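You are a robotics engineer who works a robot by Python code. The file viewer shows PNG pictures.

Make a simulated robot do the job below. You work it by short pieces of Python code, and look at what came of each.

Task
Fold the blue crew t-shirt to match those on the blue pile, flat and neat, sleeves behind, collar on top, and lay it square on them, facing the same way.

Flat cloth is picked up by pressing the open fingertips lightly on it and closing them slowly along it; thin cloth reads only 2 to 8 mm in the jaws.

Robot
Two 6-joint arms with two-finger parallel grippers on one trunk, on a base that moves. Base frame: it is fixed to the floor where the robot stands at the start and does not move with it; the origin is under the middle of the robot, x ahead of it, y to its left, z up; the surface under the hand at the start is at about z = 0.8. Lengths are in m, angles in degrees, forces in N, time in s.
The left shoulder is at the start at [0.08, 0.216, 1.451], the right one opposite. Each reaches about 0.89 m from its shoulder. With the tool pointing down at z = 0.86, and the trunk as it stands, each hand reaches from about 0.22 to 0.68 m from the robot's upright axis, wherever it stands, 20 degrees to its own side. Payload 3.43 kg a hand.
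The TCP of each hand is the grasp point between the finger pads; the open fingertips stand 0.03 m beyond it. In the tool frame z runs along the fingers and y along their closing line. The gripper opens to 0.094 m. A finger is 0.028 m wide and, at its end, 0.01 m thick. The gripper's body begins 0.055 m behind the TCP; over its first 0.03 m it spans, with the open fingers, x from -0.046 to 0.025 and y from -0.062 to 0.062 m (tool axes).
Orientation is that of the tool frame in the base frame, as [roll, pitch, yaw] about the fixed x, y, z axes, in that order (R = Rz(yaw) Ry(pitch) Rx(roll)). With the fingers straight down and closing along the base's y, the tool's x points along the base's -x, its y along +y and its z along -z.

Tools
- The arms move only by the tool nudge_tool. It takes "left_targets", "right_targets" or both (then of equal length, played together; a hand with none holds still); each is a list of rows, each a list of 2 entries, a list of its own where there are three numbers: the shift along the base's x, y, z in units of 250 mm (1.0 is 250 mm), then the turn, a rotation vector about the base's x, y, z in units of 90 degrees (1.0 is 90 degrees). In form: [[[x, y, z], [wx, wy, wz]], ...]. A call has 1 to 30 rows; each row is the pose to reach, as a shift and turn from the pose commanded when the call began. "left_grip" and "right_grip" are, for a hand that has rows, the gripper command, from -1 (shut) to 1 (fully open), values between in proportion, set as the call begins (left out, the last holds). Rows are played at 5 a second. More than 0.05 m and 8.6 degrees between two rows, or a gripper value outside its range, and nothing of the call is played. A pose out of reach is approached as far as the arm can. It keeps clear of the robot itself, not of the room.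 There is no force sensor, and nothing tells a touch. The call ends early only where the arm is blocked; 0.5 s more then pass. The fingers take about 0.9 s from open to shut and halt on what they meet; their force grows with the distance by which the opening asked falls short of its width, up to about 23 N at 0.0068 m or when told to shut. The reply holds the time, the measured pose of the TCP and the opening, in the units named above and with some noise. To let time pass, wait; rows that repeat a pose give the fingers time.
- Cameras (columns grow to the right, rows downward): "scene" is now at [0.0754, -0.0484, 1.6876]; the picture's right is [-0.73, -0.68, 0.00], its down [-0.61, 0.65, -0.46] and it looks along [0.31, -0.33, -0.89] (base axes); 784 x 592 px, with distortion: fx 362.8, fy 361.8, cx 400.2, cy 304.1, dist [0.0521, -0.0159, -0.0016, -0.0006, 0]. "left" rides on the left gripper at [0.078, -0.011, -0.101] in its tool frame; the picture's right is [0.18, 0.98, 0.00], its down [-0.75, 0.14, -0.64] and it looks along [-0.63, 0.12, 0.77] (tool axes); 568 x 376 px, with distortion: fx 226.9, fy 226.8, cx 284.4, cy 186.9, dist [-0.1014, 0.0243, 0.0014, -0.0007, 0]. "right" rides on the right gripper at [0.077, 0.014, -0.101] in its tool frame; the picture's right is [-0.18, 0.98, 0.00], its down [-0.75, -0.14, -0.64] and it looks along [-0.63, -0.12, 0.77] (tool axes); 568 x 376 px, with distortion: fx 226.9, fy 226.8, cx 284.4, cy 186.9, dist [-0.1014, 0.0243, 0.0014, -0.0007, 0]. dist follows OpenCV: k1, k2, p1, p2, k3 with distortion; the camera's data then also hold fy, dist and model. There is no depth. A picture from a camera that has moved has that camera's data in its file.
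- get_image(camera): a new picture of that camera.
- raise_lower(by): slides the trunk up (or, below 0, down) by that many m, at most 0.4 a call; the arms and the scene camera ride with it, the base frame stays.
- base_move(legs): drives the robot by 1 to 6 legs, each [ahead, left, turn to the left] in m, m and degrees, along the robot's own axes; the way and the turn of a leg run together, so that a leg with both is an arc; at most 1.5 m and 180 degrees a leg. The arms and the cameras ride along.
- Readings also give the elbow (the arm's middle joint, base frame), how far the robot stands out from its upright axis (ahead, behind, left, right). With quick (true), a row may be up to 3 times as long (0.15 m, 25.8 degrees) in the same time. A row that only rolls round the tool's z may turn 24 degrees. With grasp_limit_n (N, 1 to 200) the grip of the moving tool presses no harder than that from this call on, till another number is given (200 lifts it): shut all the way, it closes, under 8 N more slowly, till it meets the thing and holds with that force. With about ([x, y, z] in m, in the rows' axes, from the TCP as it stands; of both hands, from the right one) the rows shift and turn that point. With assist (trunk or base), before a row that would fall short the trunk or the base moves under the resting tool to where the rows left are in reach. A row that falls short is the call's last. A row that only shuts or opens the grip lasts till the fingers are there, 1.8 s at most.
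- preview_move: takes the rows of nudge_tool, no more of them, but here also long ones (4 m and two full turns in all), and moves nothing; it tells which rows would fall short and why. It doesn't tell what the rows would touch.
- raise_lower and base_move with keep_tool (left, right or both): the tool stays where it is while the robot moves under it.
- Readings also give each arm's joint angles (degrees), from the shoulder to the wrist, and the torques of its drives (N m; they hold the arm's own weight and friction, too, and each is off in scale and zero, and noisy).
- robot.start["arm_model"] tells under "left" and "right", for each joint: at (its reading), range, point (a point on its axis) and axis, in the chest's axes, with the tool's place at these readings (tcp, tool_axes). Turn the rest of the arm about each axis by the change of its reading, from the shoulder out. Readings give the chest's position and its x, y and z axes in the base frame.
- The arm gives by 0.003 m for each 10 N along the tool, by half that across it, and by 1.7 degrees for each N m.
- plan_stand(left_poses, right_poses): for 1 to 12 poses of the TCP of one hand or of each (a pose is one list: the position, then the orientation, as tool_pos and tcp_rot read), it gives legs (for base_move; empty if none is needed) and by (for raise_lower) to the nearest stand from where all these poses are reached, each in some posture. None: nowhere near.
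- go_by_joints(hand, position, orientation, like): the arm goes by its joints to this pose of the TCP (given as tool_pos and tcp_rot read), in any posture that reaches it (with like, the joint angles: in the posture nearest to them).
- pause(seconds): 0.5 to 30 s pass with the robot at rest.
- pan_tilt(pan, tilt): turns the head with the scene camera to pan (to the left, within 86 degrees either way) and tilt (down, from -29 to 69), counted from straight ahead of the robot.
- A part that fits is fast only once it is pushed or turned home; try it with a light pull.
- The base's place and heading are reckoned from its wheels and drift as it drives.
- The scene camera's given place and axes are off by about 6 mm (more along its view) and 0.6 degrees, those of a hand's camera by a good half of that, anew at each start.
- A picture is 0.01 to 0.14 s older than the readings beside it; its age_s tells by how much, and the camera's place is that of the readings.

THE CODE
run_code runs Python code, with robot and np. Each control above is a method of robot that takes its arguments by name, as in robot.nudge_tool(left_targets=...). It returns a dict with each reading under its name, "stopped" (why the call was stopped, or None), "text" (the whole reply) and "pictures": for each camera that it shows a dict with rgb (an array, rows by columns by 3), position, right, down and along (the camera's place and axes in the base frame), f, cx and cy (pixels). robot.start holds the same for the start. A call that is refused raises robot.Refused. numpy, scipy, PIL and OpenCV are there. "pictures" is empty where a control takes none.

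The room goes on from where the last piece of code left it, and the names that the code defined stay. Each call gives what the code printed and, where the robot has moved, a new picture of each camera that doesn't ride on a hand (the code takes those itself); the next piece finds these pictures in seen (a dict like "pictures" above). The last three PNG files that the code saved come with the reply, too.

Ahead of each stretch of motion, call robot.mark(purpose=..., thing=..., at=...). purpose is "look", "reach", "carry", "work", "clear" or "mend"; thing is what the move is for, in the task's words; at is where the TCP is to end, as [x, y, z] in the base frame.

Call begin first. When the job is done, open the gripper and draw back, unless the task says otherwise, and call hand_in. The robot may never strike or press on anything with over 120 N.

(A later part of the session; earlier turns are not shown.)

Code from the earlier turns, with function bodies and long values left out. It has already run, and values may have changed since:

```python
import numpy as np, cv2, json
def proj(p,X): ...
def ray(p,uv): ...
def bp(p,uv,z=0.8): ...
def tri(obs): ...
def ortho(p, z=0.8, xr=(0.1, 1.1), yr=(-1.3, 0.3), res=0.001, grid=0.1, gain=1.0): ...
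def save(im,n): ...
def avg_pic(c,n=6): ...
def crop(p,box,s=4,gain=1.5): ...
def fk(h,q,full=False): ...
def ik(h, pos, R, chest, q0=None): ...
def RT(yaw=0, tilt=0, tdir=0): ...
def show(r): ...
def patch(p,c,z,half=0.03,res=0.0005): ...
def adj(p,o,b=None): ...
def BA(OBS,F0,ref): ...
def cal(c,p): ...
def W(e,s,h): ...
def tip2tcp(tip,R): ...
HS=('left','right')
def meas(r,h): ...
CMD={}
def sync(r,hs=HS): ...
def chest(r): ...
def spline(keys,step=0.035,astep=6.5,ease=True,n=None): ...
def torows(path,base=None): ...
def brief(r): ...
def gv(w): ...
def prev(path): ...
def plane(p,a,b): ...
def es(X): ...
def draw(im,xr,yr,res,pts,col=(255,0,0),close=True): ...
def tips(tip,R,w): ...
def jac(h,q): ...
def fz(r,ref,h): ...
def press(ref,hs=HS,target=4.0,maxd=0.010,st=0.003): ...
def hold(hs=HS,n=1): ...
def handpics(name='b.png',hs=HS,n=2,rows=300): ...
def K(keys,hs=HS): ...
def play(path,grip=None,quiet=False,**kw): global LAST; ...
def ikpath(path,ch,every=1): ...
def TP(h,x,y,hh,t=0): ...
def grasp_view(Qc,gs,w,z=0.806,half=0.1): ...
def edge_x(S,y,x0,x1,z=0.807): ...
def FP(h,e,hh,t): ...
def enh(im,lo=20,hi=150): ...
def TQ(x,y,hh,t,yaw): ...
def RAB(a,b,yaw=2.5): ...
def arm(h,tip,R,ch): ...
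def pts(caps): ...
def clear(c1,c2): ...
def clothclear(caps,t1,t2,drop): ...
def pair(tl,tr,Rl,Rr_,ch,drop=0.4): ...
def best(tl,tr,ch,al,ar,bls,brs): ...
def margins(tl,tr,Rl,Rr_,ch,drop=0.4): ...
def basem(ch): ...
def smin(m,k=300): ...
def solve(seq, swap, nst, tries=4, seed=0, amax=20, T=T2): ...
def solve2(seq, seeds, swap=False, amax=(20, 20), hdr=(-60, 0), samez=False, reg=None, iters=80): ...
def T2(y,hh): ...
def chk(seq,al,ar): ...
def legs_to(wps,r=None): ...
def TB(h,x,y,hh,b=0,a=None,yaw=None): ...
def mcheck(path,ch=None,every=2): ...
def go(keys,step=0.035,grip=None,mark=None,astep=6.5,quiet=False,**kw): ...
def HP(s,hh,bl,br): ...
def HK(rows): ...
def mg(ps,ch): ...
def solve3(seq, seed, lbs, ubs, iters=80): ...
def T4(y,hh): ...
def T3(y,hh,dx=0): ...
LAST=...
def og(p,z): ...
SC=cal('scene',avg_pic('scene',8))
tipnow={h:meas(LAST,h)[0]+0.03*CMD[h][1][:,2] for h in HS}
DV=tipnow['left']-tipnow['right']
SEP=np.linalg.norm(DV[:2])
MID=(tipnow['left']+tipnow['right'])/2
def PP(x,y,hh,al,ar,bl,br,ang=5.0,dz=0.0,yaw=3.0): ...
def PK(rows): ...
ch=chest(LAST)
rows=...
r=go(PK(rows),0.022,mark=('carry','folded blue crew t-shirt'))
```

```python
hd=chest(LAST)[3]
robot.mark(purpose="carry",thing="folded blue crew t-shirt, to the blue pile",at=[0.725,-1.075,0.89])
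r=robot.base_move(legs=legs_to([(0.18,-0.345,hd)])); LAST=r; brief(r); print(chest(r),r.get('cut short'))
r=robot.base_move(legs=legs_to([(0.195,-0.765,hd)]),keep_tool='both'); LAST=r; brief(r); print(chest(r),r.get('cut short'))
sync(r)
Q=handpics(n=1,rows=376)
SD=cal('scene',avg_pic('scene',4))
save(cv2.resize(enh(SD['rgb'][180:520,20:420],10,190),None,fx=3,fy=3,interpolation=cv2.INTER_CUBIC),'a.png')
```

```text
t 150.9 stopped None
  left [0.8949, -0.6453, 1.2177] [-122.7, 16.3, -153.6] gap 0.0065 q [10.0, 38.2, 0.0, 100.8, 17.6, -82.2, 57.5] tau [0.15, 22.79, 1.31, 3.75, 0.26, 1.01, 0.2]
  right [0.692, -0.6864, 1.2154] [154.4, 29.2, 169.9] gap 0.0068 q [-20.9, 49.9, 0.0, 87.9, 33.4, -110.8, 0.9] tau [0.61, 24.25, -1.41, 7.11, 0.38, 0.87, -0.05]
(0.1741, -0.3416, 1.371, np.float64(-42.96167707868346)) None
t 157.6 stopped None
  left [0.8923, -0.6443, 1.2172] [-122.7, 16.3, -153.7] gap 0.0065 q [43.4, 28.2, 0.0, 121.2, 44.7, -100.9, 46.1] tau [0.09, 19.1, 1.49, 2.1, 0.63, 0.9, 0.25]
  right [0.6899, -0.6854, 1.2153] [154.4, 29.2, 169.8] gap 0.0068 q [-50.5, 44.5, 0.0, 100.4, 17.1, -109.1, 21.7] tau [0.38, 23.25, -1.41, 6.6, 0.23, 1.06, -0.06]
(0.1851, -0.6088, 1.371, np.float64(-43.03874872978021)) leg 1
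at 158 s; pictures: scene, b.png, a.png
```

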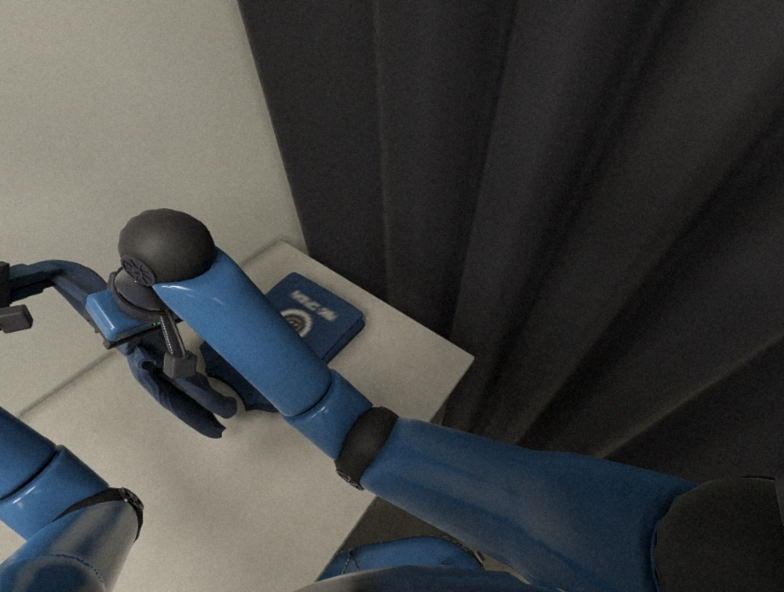

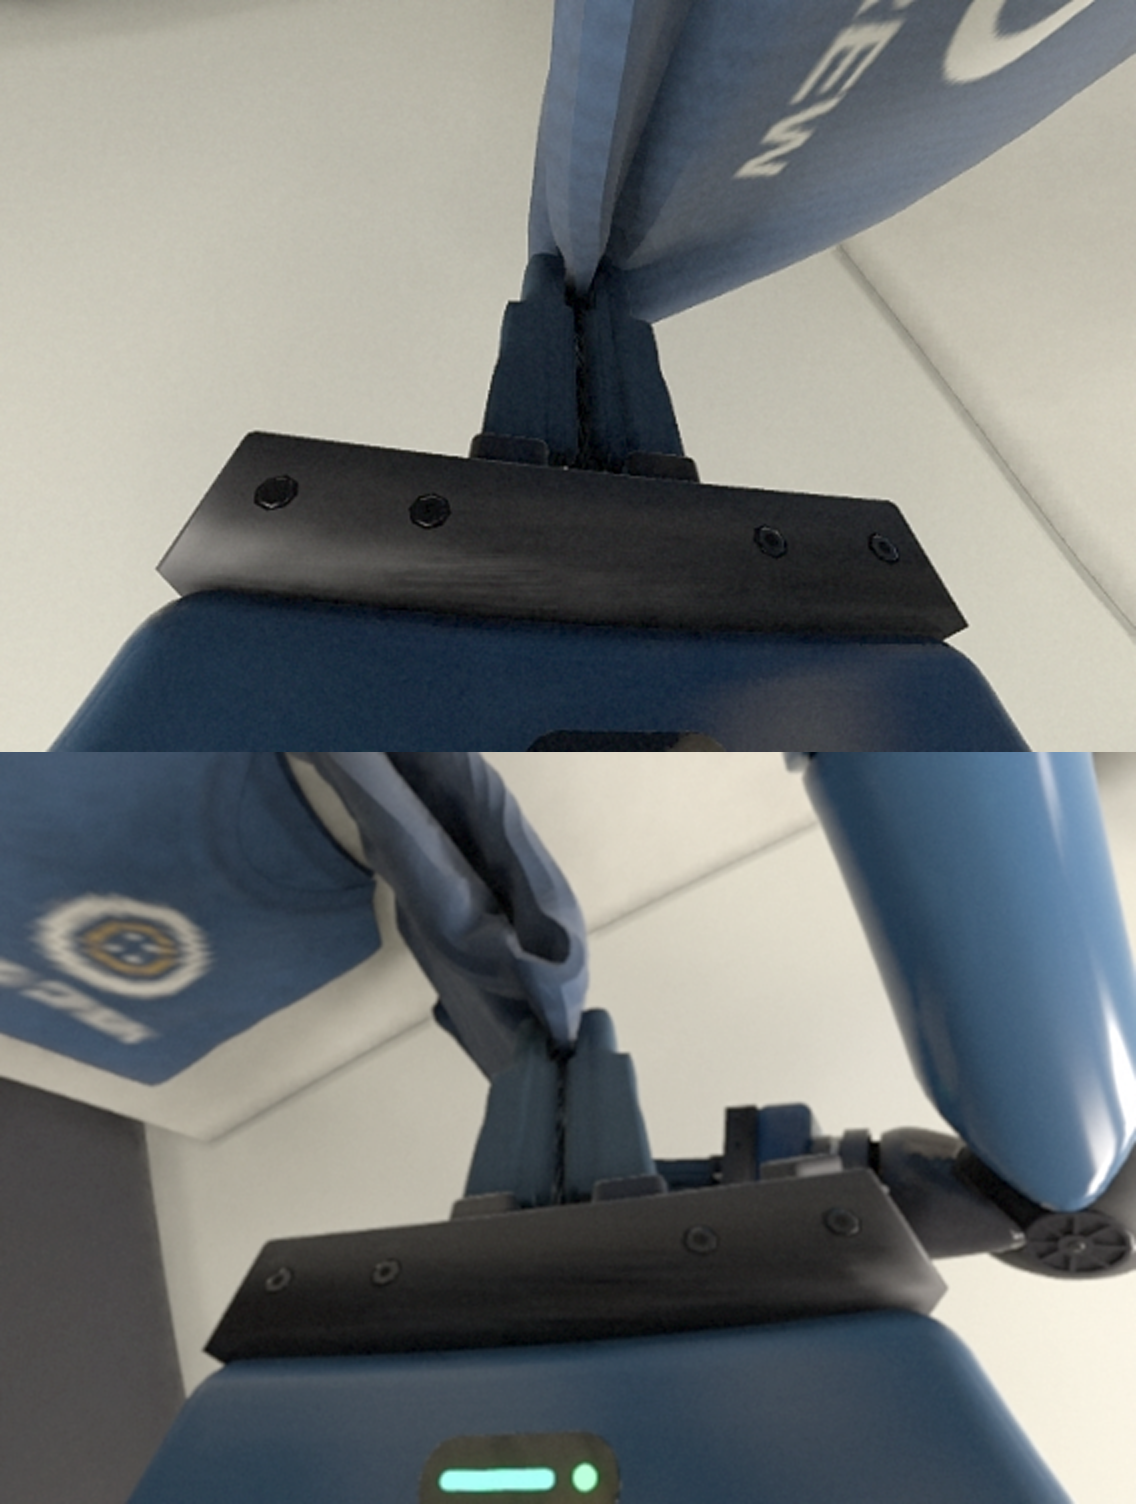

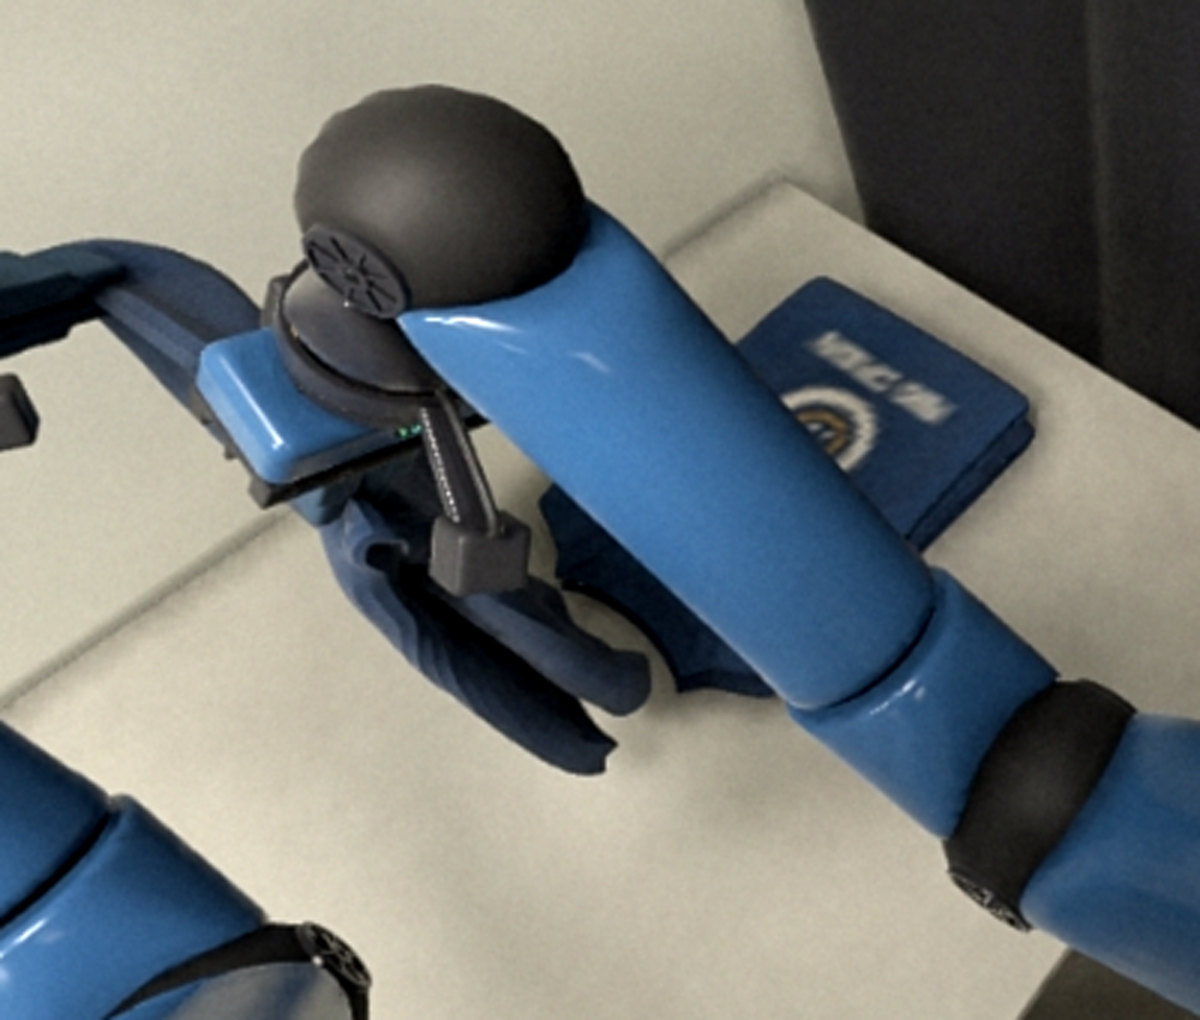

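```python
QD={h:cal(h,avg_pic(h,4)) for h in HS}; SD=cal('scene',avg_pic('scene',6))
save(np.hstack([enh(ortho(S_,z=0.831,xr=(0.63,1.02),yr=(-1.14,-0.66),res=0.0006,grid=0.05),10,200) for S_ in(SD,QD['right'])]),'b.png')
tipnow={h:CMD[h][0]+0.03*CMD[h][1][:,2] for h in HS}; print(tipnow)
print('logo',bp(QD['right'],[(125/2,(948-752)/2)],0.831))
ch=chest(LAST)
for row in[(0.812,-0.73,0.335,26,31,-52,22),(0.818,-0.80,0.30,25,30,-48,22),(0.822,-0.87,0.255,24,28,-42,20),(0.826,-0.93,0.20,23,28,-34,18)]:
    print(row[:3],[mg(PP(*row,1.0),(0.19,y,ch[2],ch[3])).tolist() for y in(-0.609,-0.77)])
```

```text
{'left': array([ 0.90756343, -0.66491664,  1.20164423]), 'right': array([ 0.7051859 , -0.67497964,  1.19168311])}
logo [[ 0.81489908 -0.9456541   0.831     ]]
(0.812, -0.73, 0.335) [[0.099, 0.051, 0.038, 0.117], [0.054, 0.079, 0.038, 0.064]]
(0.818, -0.8, 0.3) [[0.124, 0.06, 0.041, 0.133], [0.078, 0.082, 0.041, 0.087]]
(0.822, -0.87, 0.255) [[0.149, 0.071, 0.043, 0.144], [0.104, 0.087, 0.043, 0.111]]
(0.826, -0.93, 0.2) [[0.108, 0.099, 0.037, 0.148], [0.129, 0.11, 0.037, 0.133]]
at 158 s; pictures: b.png
```

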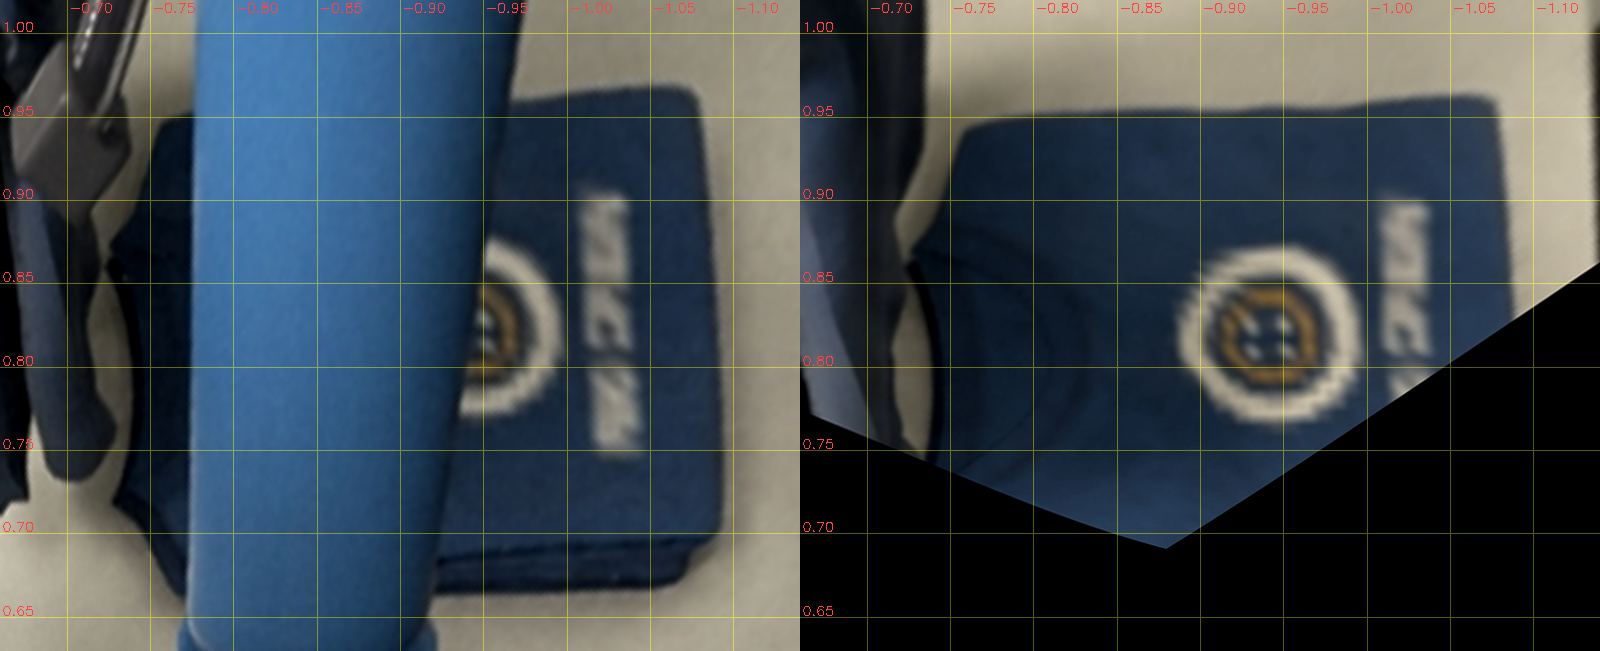

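```python
rows=[(0.808,-0.70,0.358,27,31,-53,22,3.2,0.01),(0.81,-0.74,0.325,26,31,-51,22,3.2,0.01),(0.814,-0.805,0.292,25,30,-47,22,3.2,0.01),(0.818,-0.87,0.252,24,28,-42,20,3.2,0.01)]
r=go(PK(rows),0.018,mark=('carry','folded blue crew t-shirt, onto the blue pile'))
if r:
    Q=handpics(n=1,rows=300)
    SD=cal('scene',avg_pic('scene',6))
    save(cv2.resize(enh(SD['rgb'][200:480,100:420],5,170),None,fx=4,fy=4,interpolation=cv2.INTER_CUBIC),'a.png')
    save(enh(ortho(SD,z=0.845,xr=(0.63,1.02),yr=(-1.14,-0.66),res=0.0006,grid=0.05),5,170),'c.png')
```

```text
margins [0.066 0.038 0.041 0.106] [0 0 0 0]
t 161.9 stopped None
  left [0.9065, -0.8466, 1.08] [-135.2, 17.6, -160.2] gap 0.0065 q [15.7, 27.2, 0.0, 98.2, 19.0, -81.4, 44.6] tau [0.01, 20.08, 1.4, 4.33, 0.49, 0.79, 0.18]
  right [0.7025, -0.8852, 1.0748] [157.5, 26.0, 172.8] gap 0.0068 q [-28.7, 36.4, 0.0, 86.9, 25.9, -99.2, -2.7] tau [0.28, 22.37, -1.46, 7.74, 0.34, 0.77, -0.03]
at 162 s; pictures: scene, b.png, a.png, c.png
```

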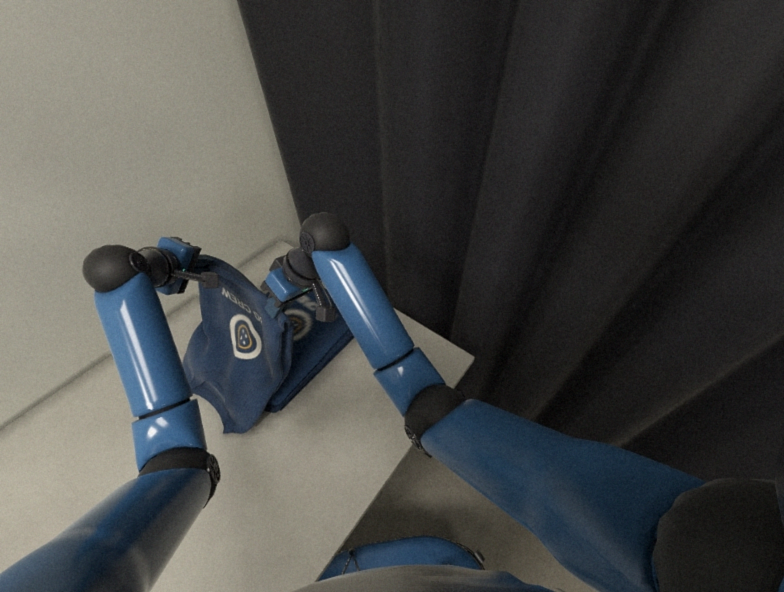

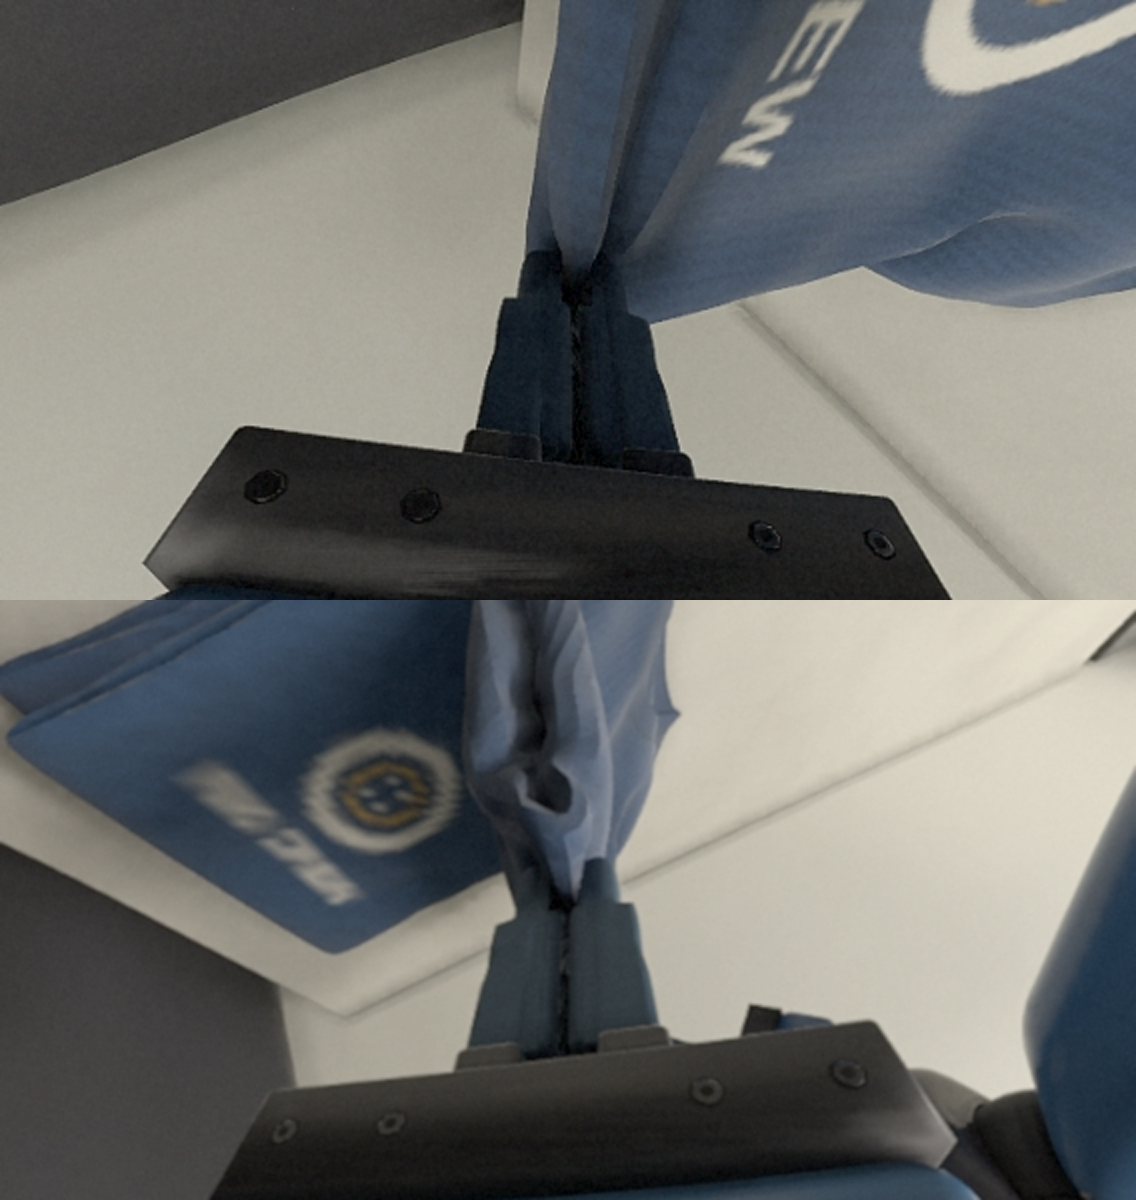

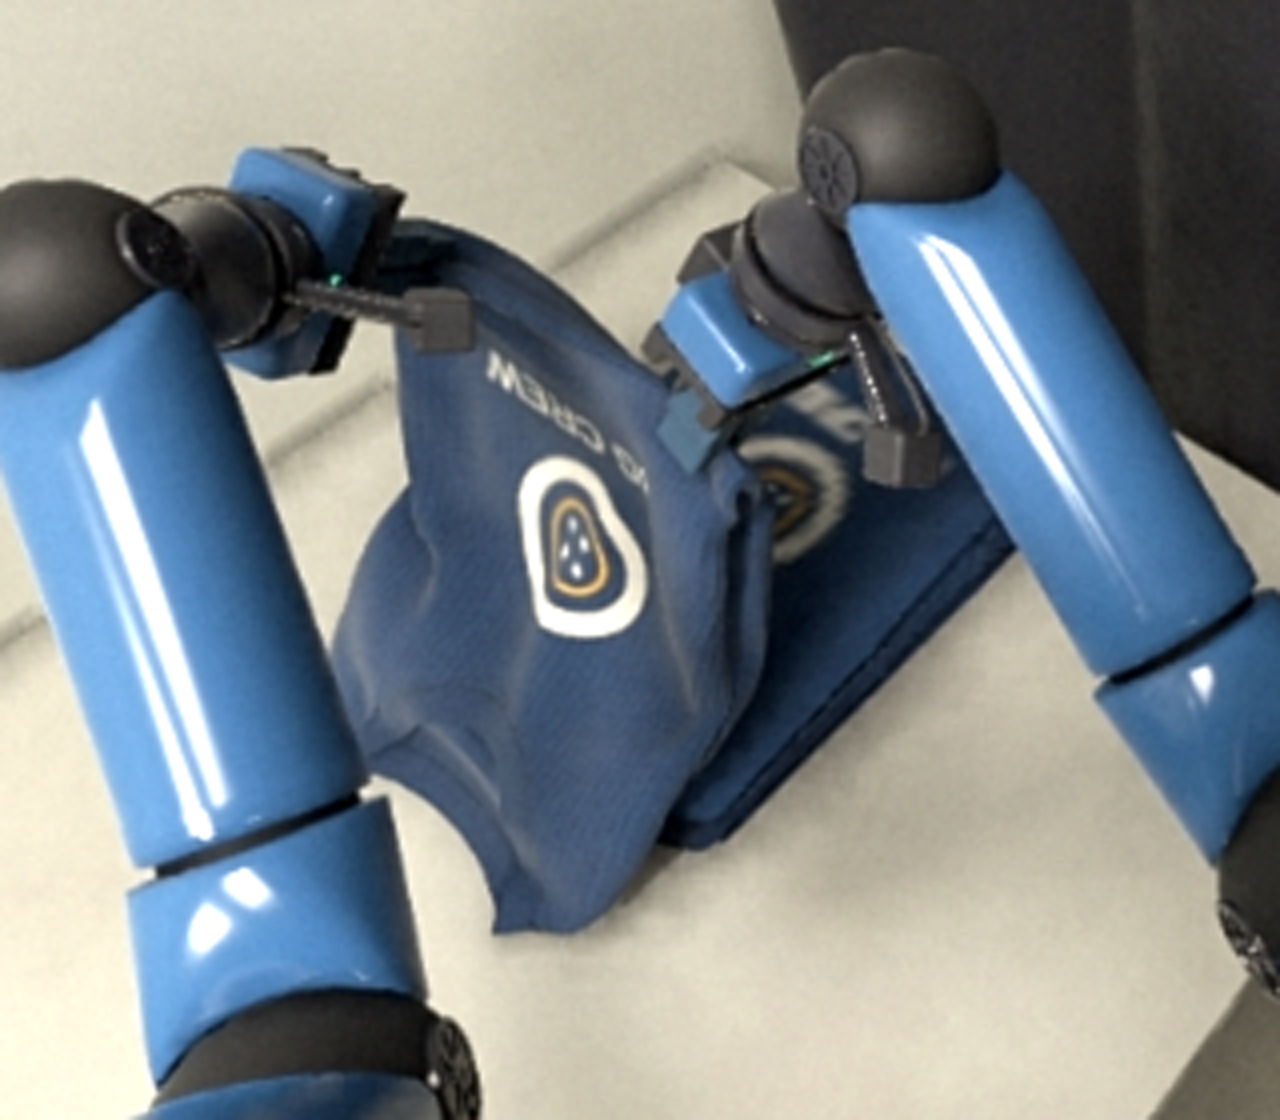

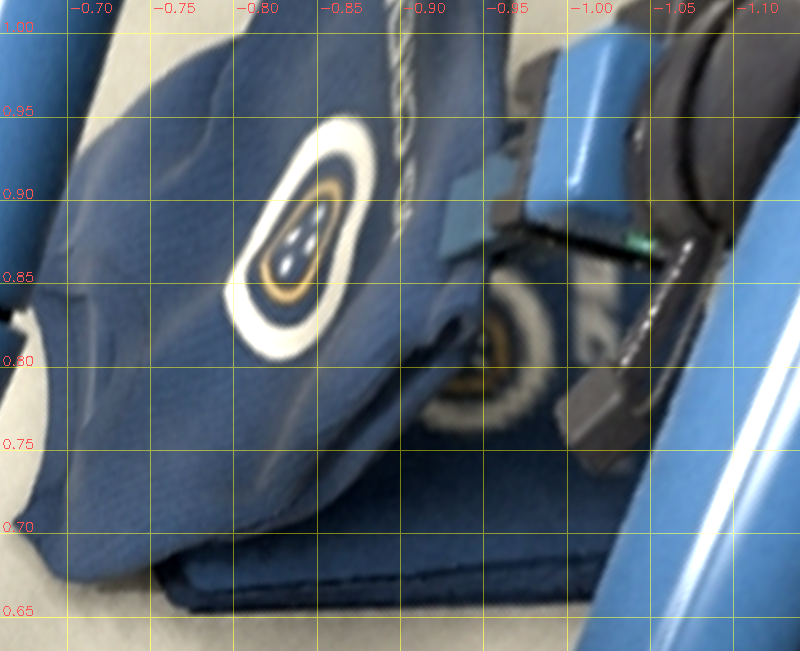

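```python
hd=chest(LAST)[3]
r=robot.base_move(legs=legs_to([(0.198,-0.785,hd)]),keep_tool='both'); LAST=r; brief(r); print(chest(r),r.get('cut short'))
sync(r)
QD={h:cal(h,avg_pic(h,3)) for h in HS}; SD=cal('scene',avg_pic('scene',6))
save(cv2.resize(enh(SD['rgb'][200:500,50:400],5,170),None,fx=3.5,fy=3.5,interpolation=cv2.INTER_CUBIC),'a.png')
save(np.hstack([enh(ortho(S_,z=0.831,xr=(0.63,1.02),yr=(-1.14,-0.66),res=0.0006,grid=0.05),10,200) for S_ in(SD,QD['right'])]),'b.png')
print({h:CMD[h][0]+0.03*CMD[h][1][:,2] for h in HS})
```

```text
t 166.1 stopped None
  left [0.9041, -0.8448, 1.0807] [-135.2, 17.7, -160.1] gap 0.0065 q [36.9, 18.6, 0.0, 112.4, 32.7, -93.6, 32.0] tau [-0.08, 16.72, 1.41, 3.97, 0.74, 0.73, 0.22]
  right [0.6998, -0.8828, 1.0755] [157.5, 26.1, 172.9] gap 0.0068 q [-48.2, 32.5, 0.0, 94.3, 16.8, -96.5, 13.5] tau [0.37, 20.71, -1.48, 7.63, 0.28, 0.84, -0.09]
(0.1955, -0.7835, 1.371, np.float64(-42.98597092540742)) None
{'left': array([ 0.91738083, -0.86247384,  1.06042058]), 'right': array([ 0.71331903, -0.87291467,  1.05060992])}
at 166 s; pictures: scene, a.png, b.png
```

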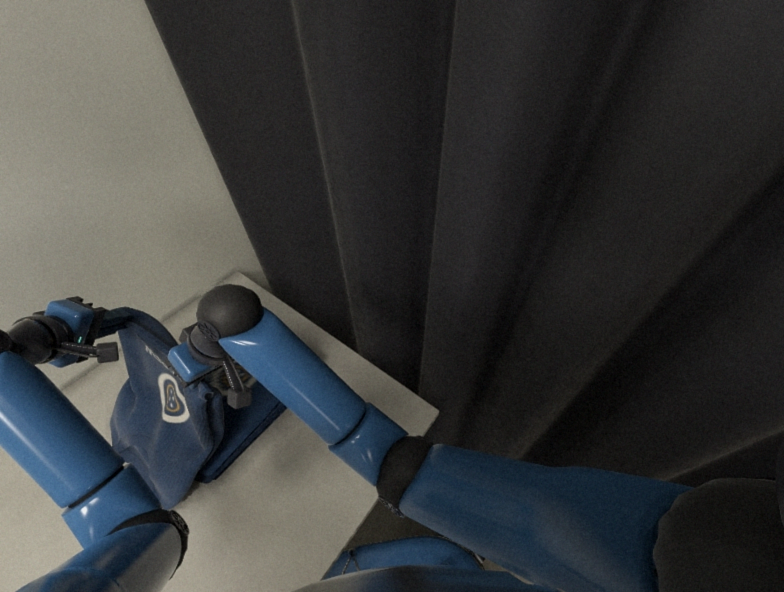

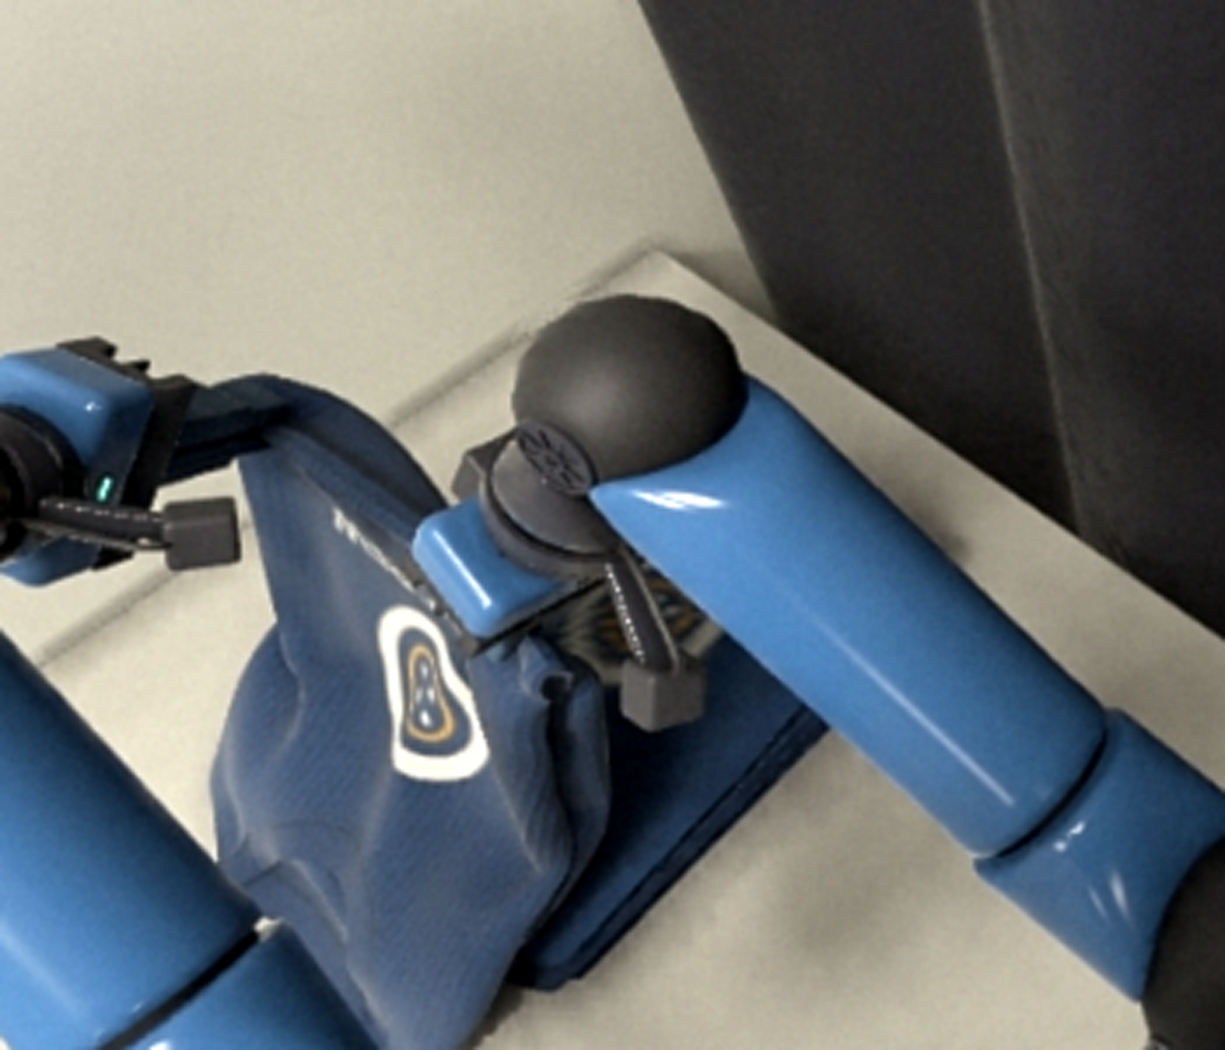

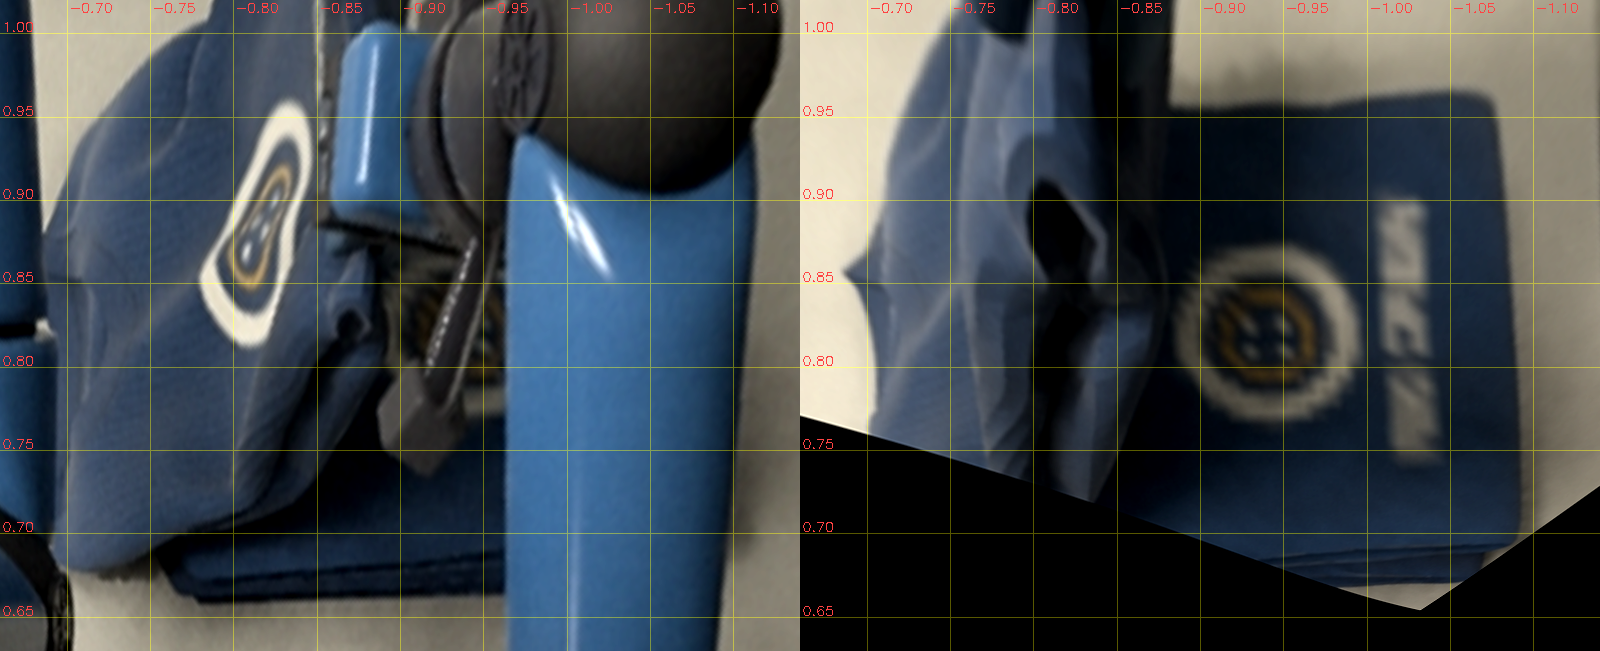

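```python
rows=[(0.819,-0.935,0.205,23,28,-34,18,3.0,0.009),(0.823,-1.005,0.135,22,27,-22,14,2.2,0.006),(0.826,-1.055,0.075,23,27,-12,9,0.8,0.002)]
r=go(PK(rows),0.018,mark=('carry','folded blue crew t-shirt, onto the blue pile'))
if r:
    Q=handpics(n=2,rows=300); QD={h:cal(h,Q[h]) for h in HS}
    SD=cal('scene',avg_pic('scene',6))
    save(cv2.resize(enh(SD['rgb'][260:520,90:400],5,170),None,fx=4,fy=4,interpolation=cv2.INTER_CUBIC),'a.png')
    save(enh(ortho(SD,z=0.845,xr=(0.63,1.02),yr=(-1.14,-0.66),res=0.0006,grid=0.05),5,170),'c.png')
```

```text
margins [0.058 0.076 0.025 0.113] [16 16 16  0]
t 170.1 stopped None
  left [0.916, -1.049, 0.9064] [-167.0, 22.6, -172.1] gap 0.0061 q [5.3, 32.6, 0.0, 65.0, -6.7, -72.5, 43.5] tau [-0.34, 22.4, 1.53, 4.87, 0.07, 0.52, 0.15]
  right [0.7102, -1.0615, 0.9033] [169.6, 26.8, 178.5] gap 0.0068 q [-31.9, 27.8, 0.0, 71.7, 15.1, -75.1, -12.8] tau [0.43, 21.14, -1.34, 8.02, 0.01, 0.82, -0.06]
at 170 s; pictures: scene, b.png, a.png, c.png
```

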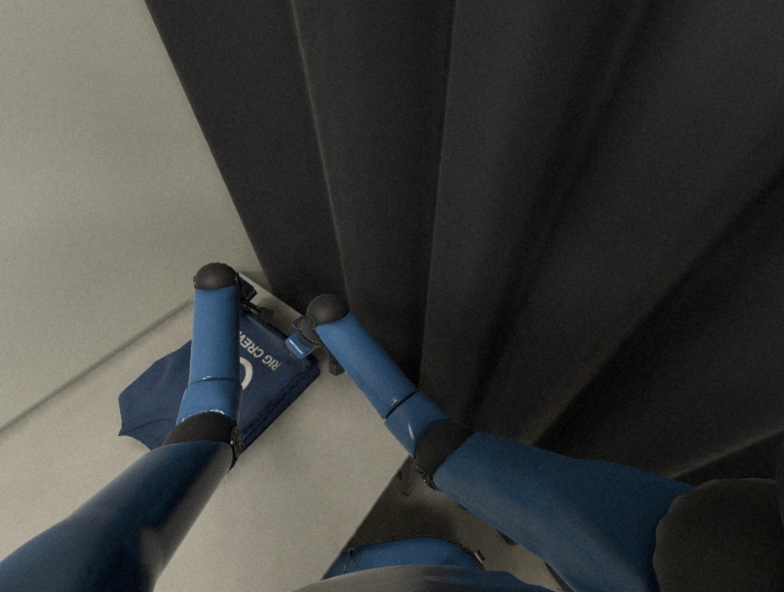

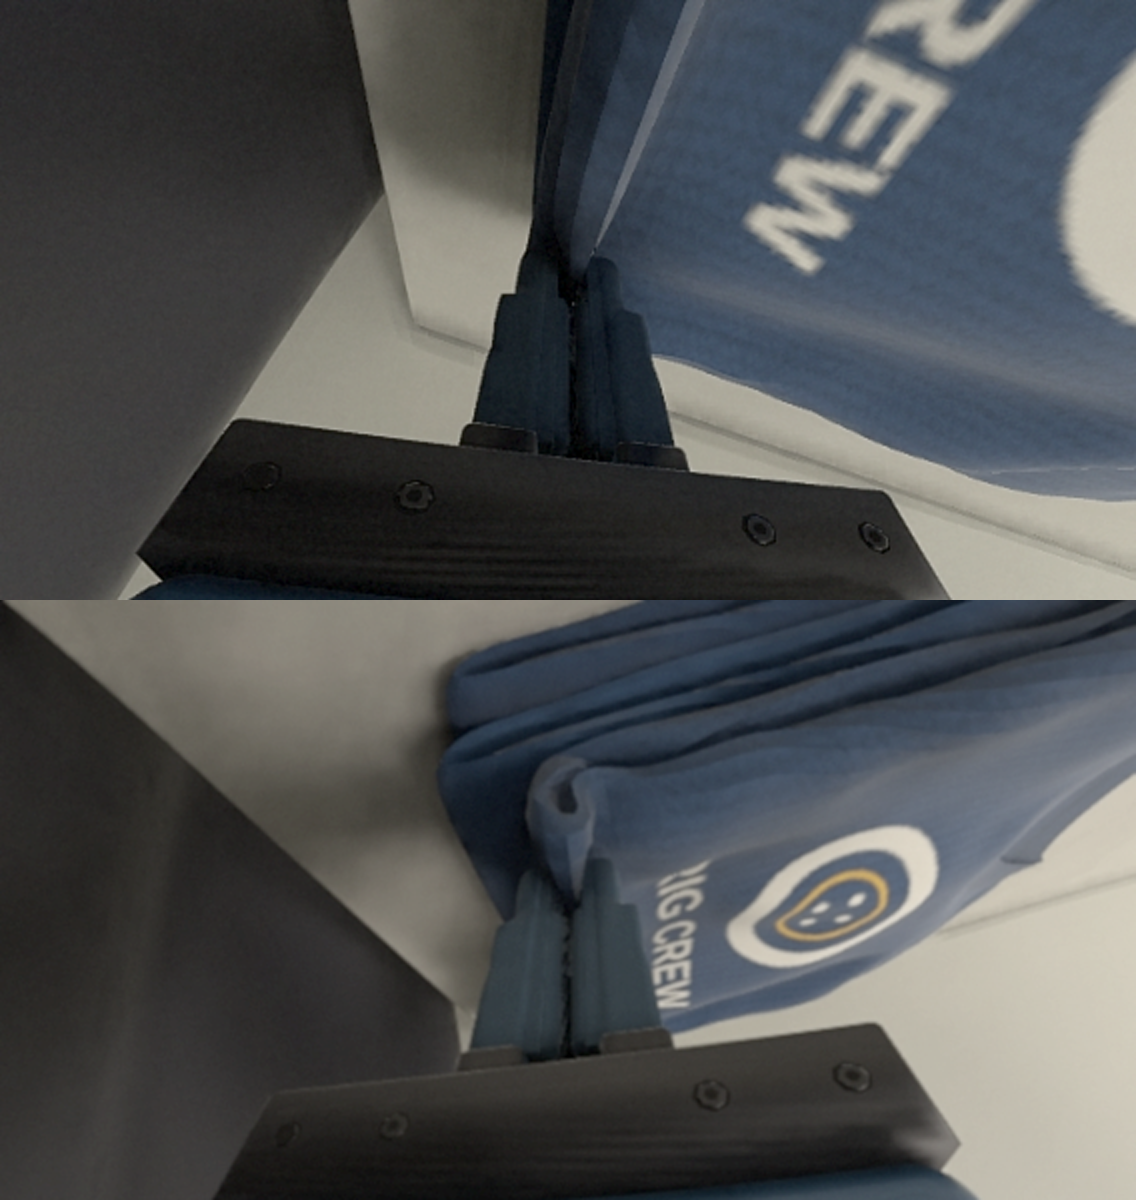

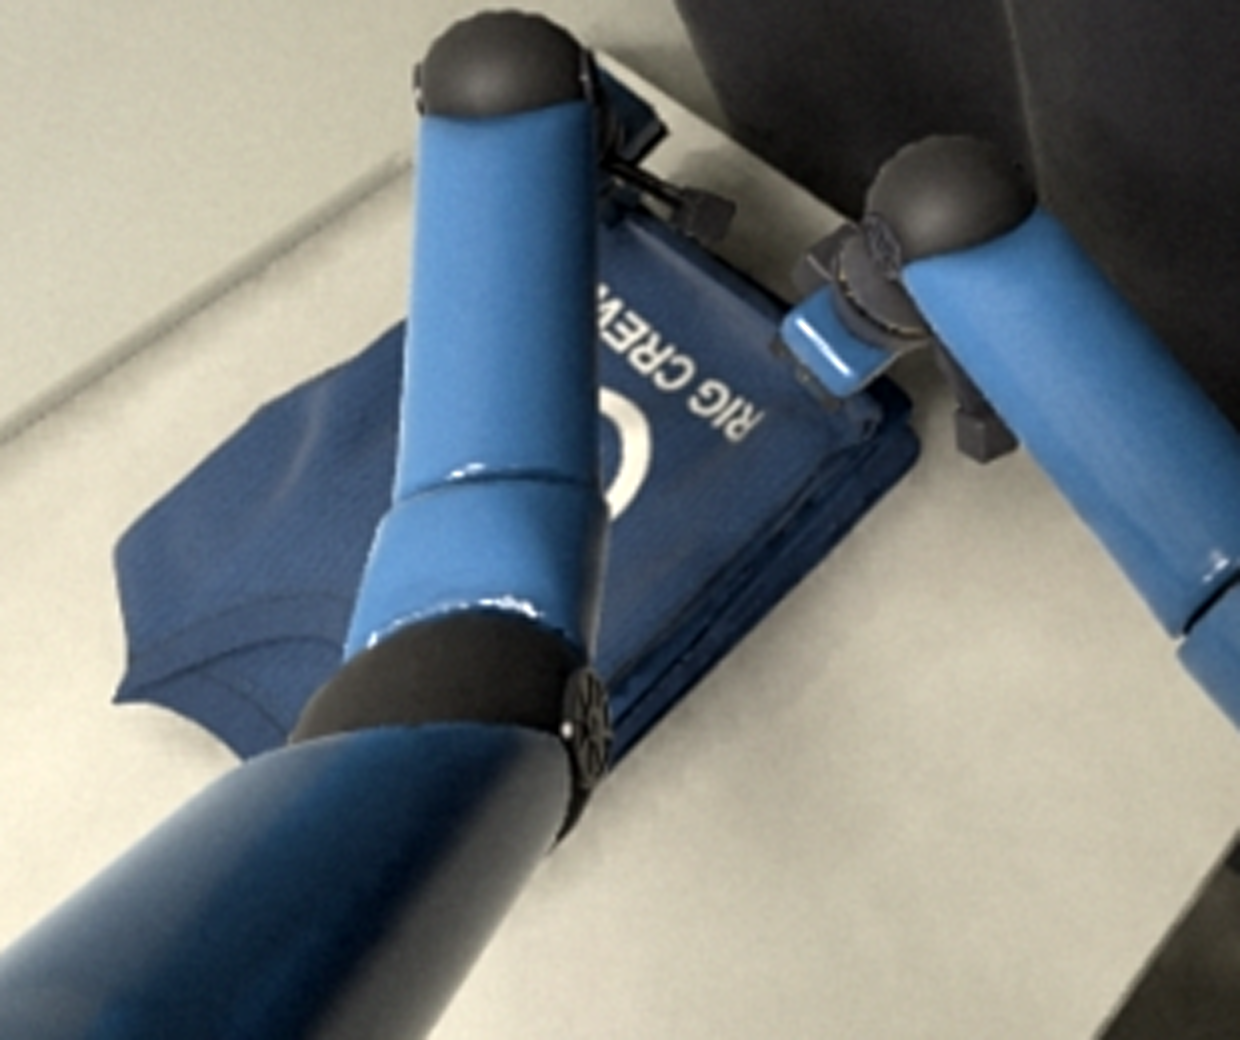

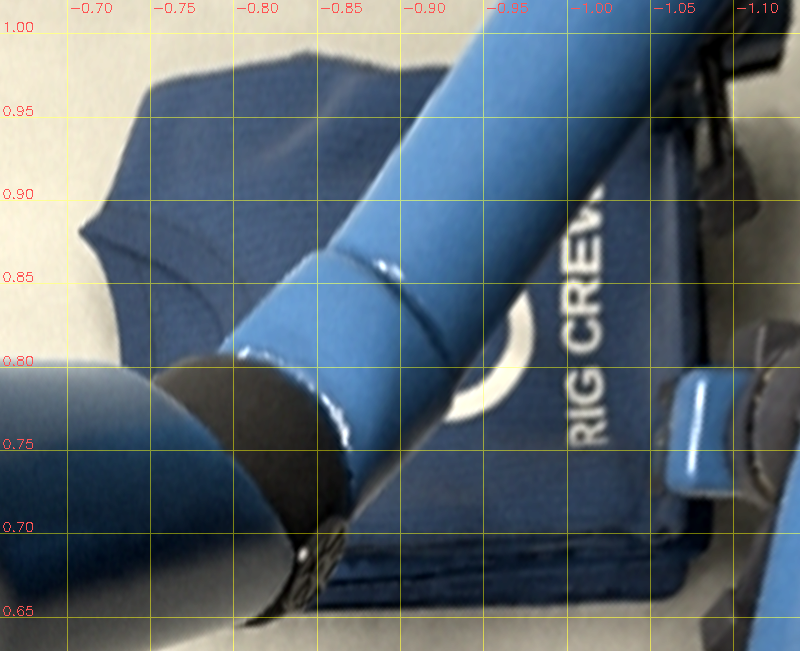

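```python
def sp(u,v): return (90+u/4-0.375,260+v/4-0.375)
Rr=QD['right']; Ll=QD['left']
print('collar tip',tri([(SD,sp(113,698)),(Rr,(1042/2,260/2))]))
print('near fold corner',tri([(SD,sp(872,425)),(Rr,(568/2,195/2))]))
for z in(0.85,0.865):
    print(z,'logo',bp(Rr,[(833/2,305/2)],z).round(3),'far edge',bp(SD,[sp(115,550),sp(255,410),sp(330,372),sp(400,322)],z).round(3)[:,:2].tolist())
save(np.vstack([np.hstack([enh(ortho(S_,z=z,xr=(0.63,1.02),yr=(-1.14,-0.66),res=0.001,grid=0.05)[:390,:480],5,170) for S_ in(SD,Rr,Ll)]) for z in(0.848,0.858,0.868)]),'c.png')
```

```text
collar tip (array([ 0.88176206, -0.70764068,  0.84483111]), [array([0.2, 0.7]), array([-0.6,  0.9])])
near fold corner (array([ 0.68345728, -1.05256765,  0.87228275]), [array([ 0. , -0.1]), array([ 0.2, -0.4])])
0.85 logo [[ 0.846 -0.898  0.85 ]] far edge [[0.959, -0.749], [0.984, -0.84], [0.975, -0.881], [0.975, -0.926]]
0.865 logo [[ 0.812 -0.92   0.865]] far edge [[0.946, -0.751], [0.97, -0.841], [0.961, -0.881], [0.961, -0.925]]
at 170 s; pictures: c.png
```

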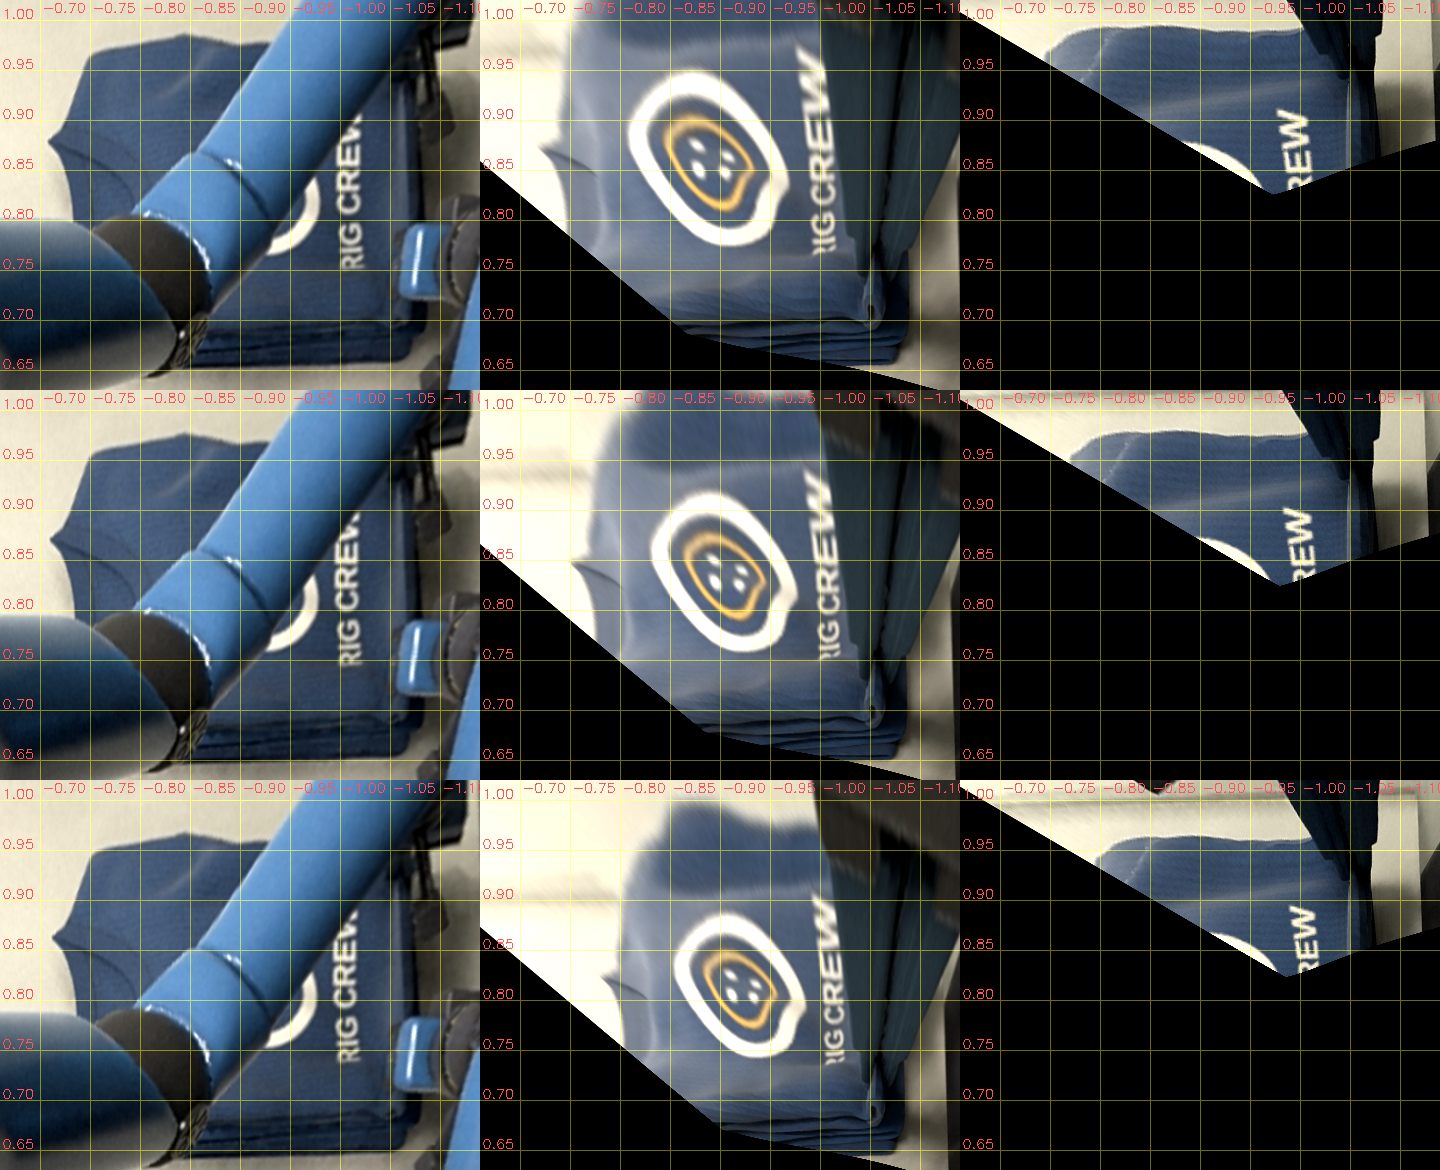

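```python
rows=[(0.829,-1.068,0.066,23,27,-7,9,2.4,0.0),(0.83,-1.074,0.055,23,27,-4,9,3.0,0.0)]
r=go(PK(rows),0.008,mark=('carry','folded blue crew t-shirt, onto the blue pile'))
if r:
    Q=handpics(n=2,rows=300); QD={h:cal(h,Q[h]) for h in HS}
    SD=cal('scene',avg_pic('scene',6))
    save(np.vstack([np.hstack([enh(ortho(S_,z=z,xr=(0.63,1.02),yr=(-1.14,-0.66),res=0.001,grid=0.05)[:390,:480],5,170) for S_ in(SD,QD['right'],QD['left'])]) for z in(0.845,0.862)]),'c.png')
```

```text
margins [0.021 0.06  0.025 0.149] [5 5 0 0]
t 171.8 stopped None
  left [0.9197, -1.0666, 0.8877] [-175.6, 23.0, -175.5] gap 0.0061 q [2.3, 40.1, 0.0, 48.9, -13.7, -69.9, 46.9] tau [-0.73, 23.11, 1.54, 3.29, -0.13, 0.48, 0.23]
  right [0.7147, -1.0834, 0.8867] [169.4, 27.0, 178.4] gap 0.0072 q [-29.6, 29.6, 0.0, 65.6, 16.7, -71.5, -16.4] tau [1.69, 18.53, -1.39, 6.76, -0.41, 0.42, -0.15]
at 172 s; pictures: scene, b.png, c.png
```

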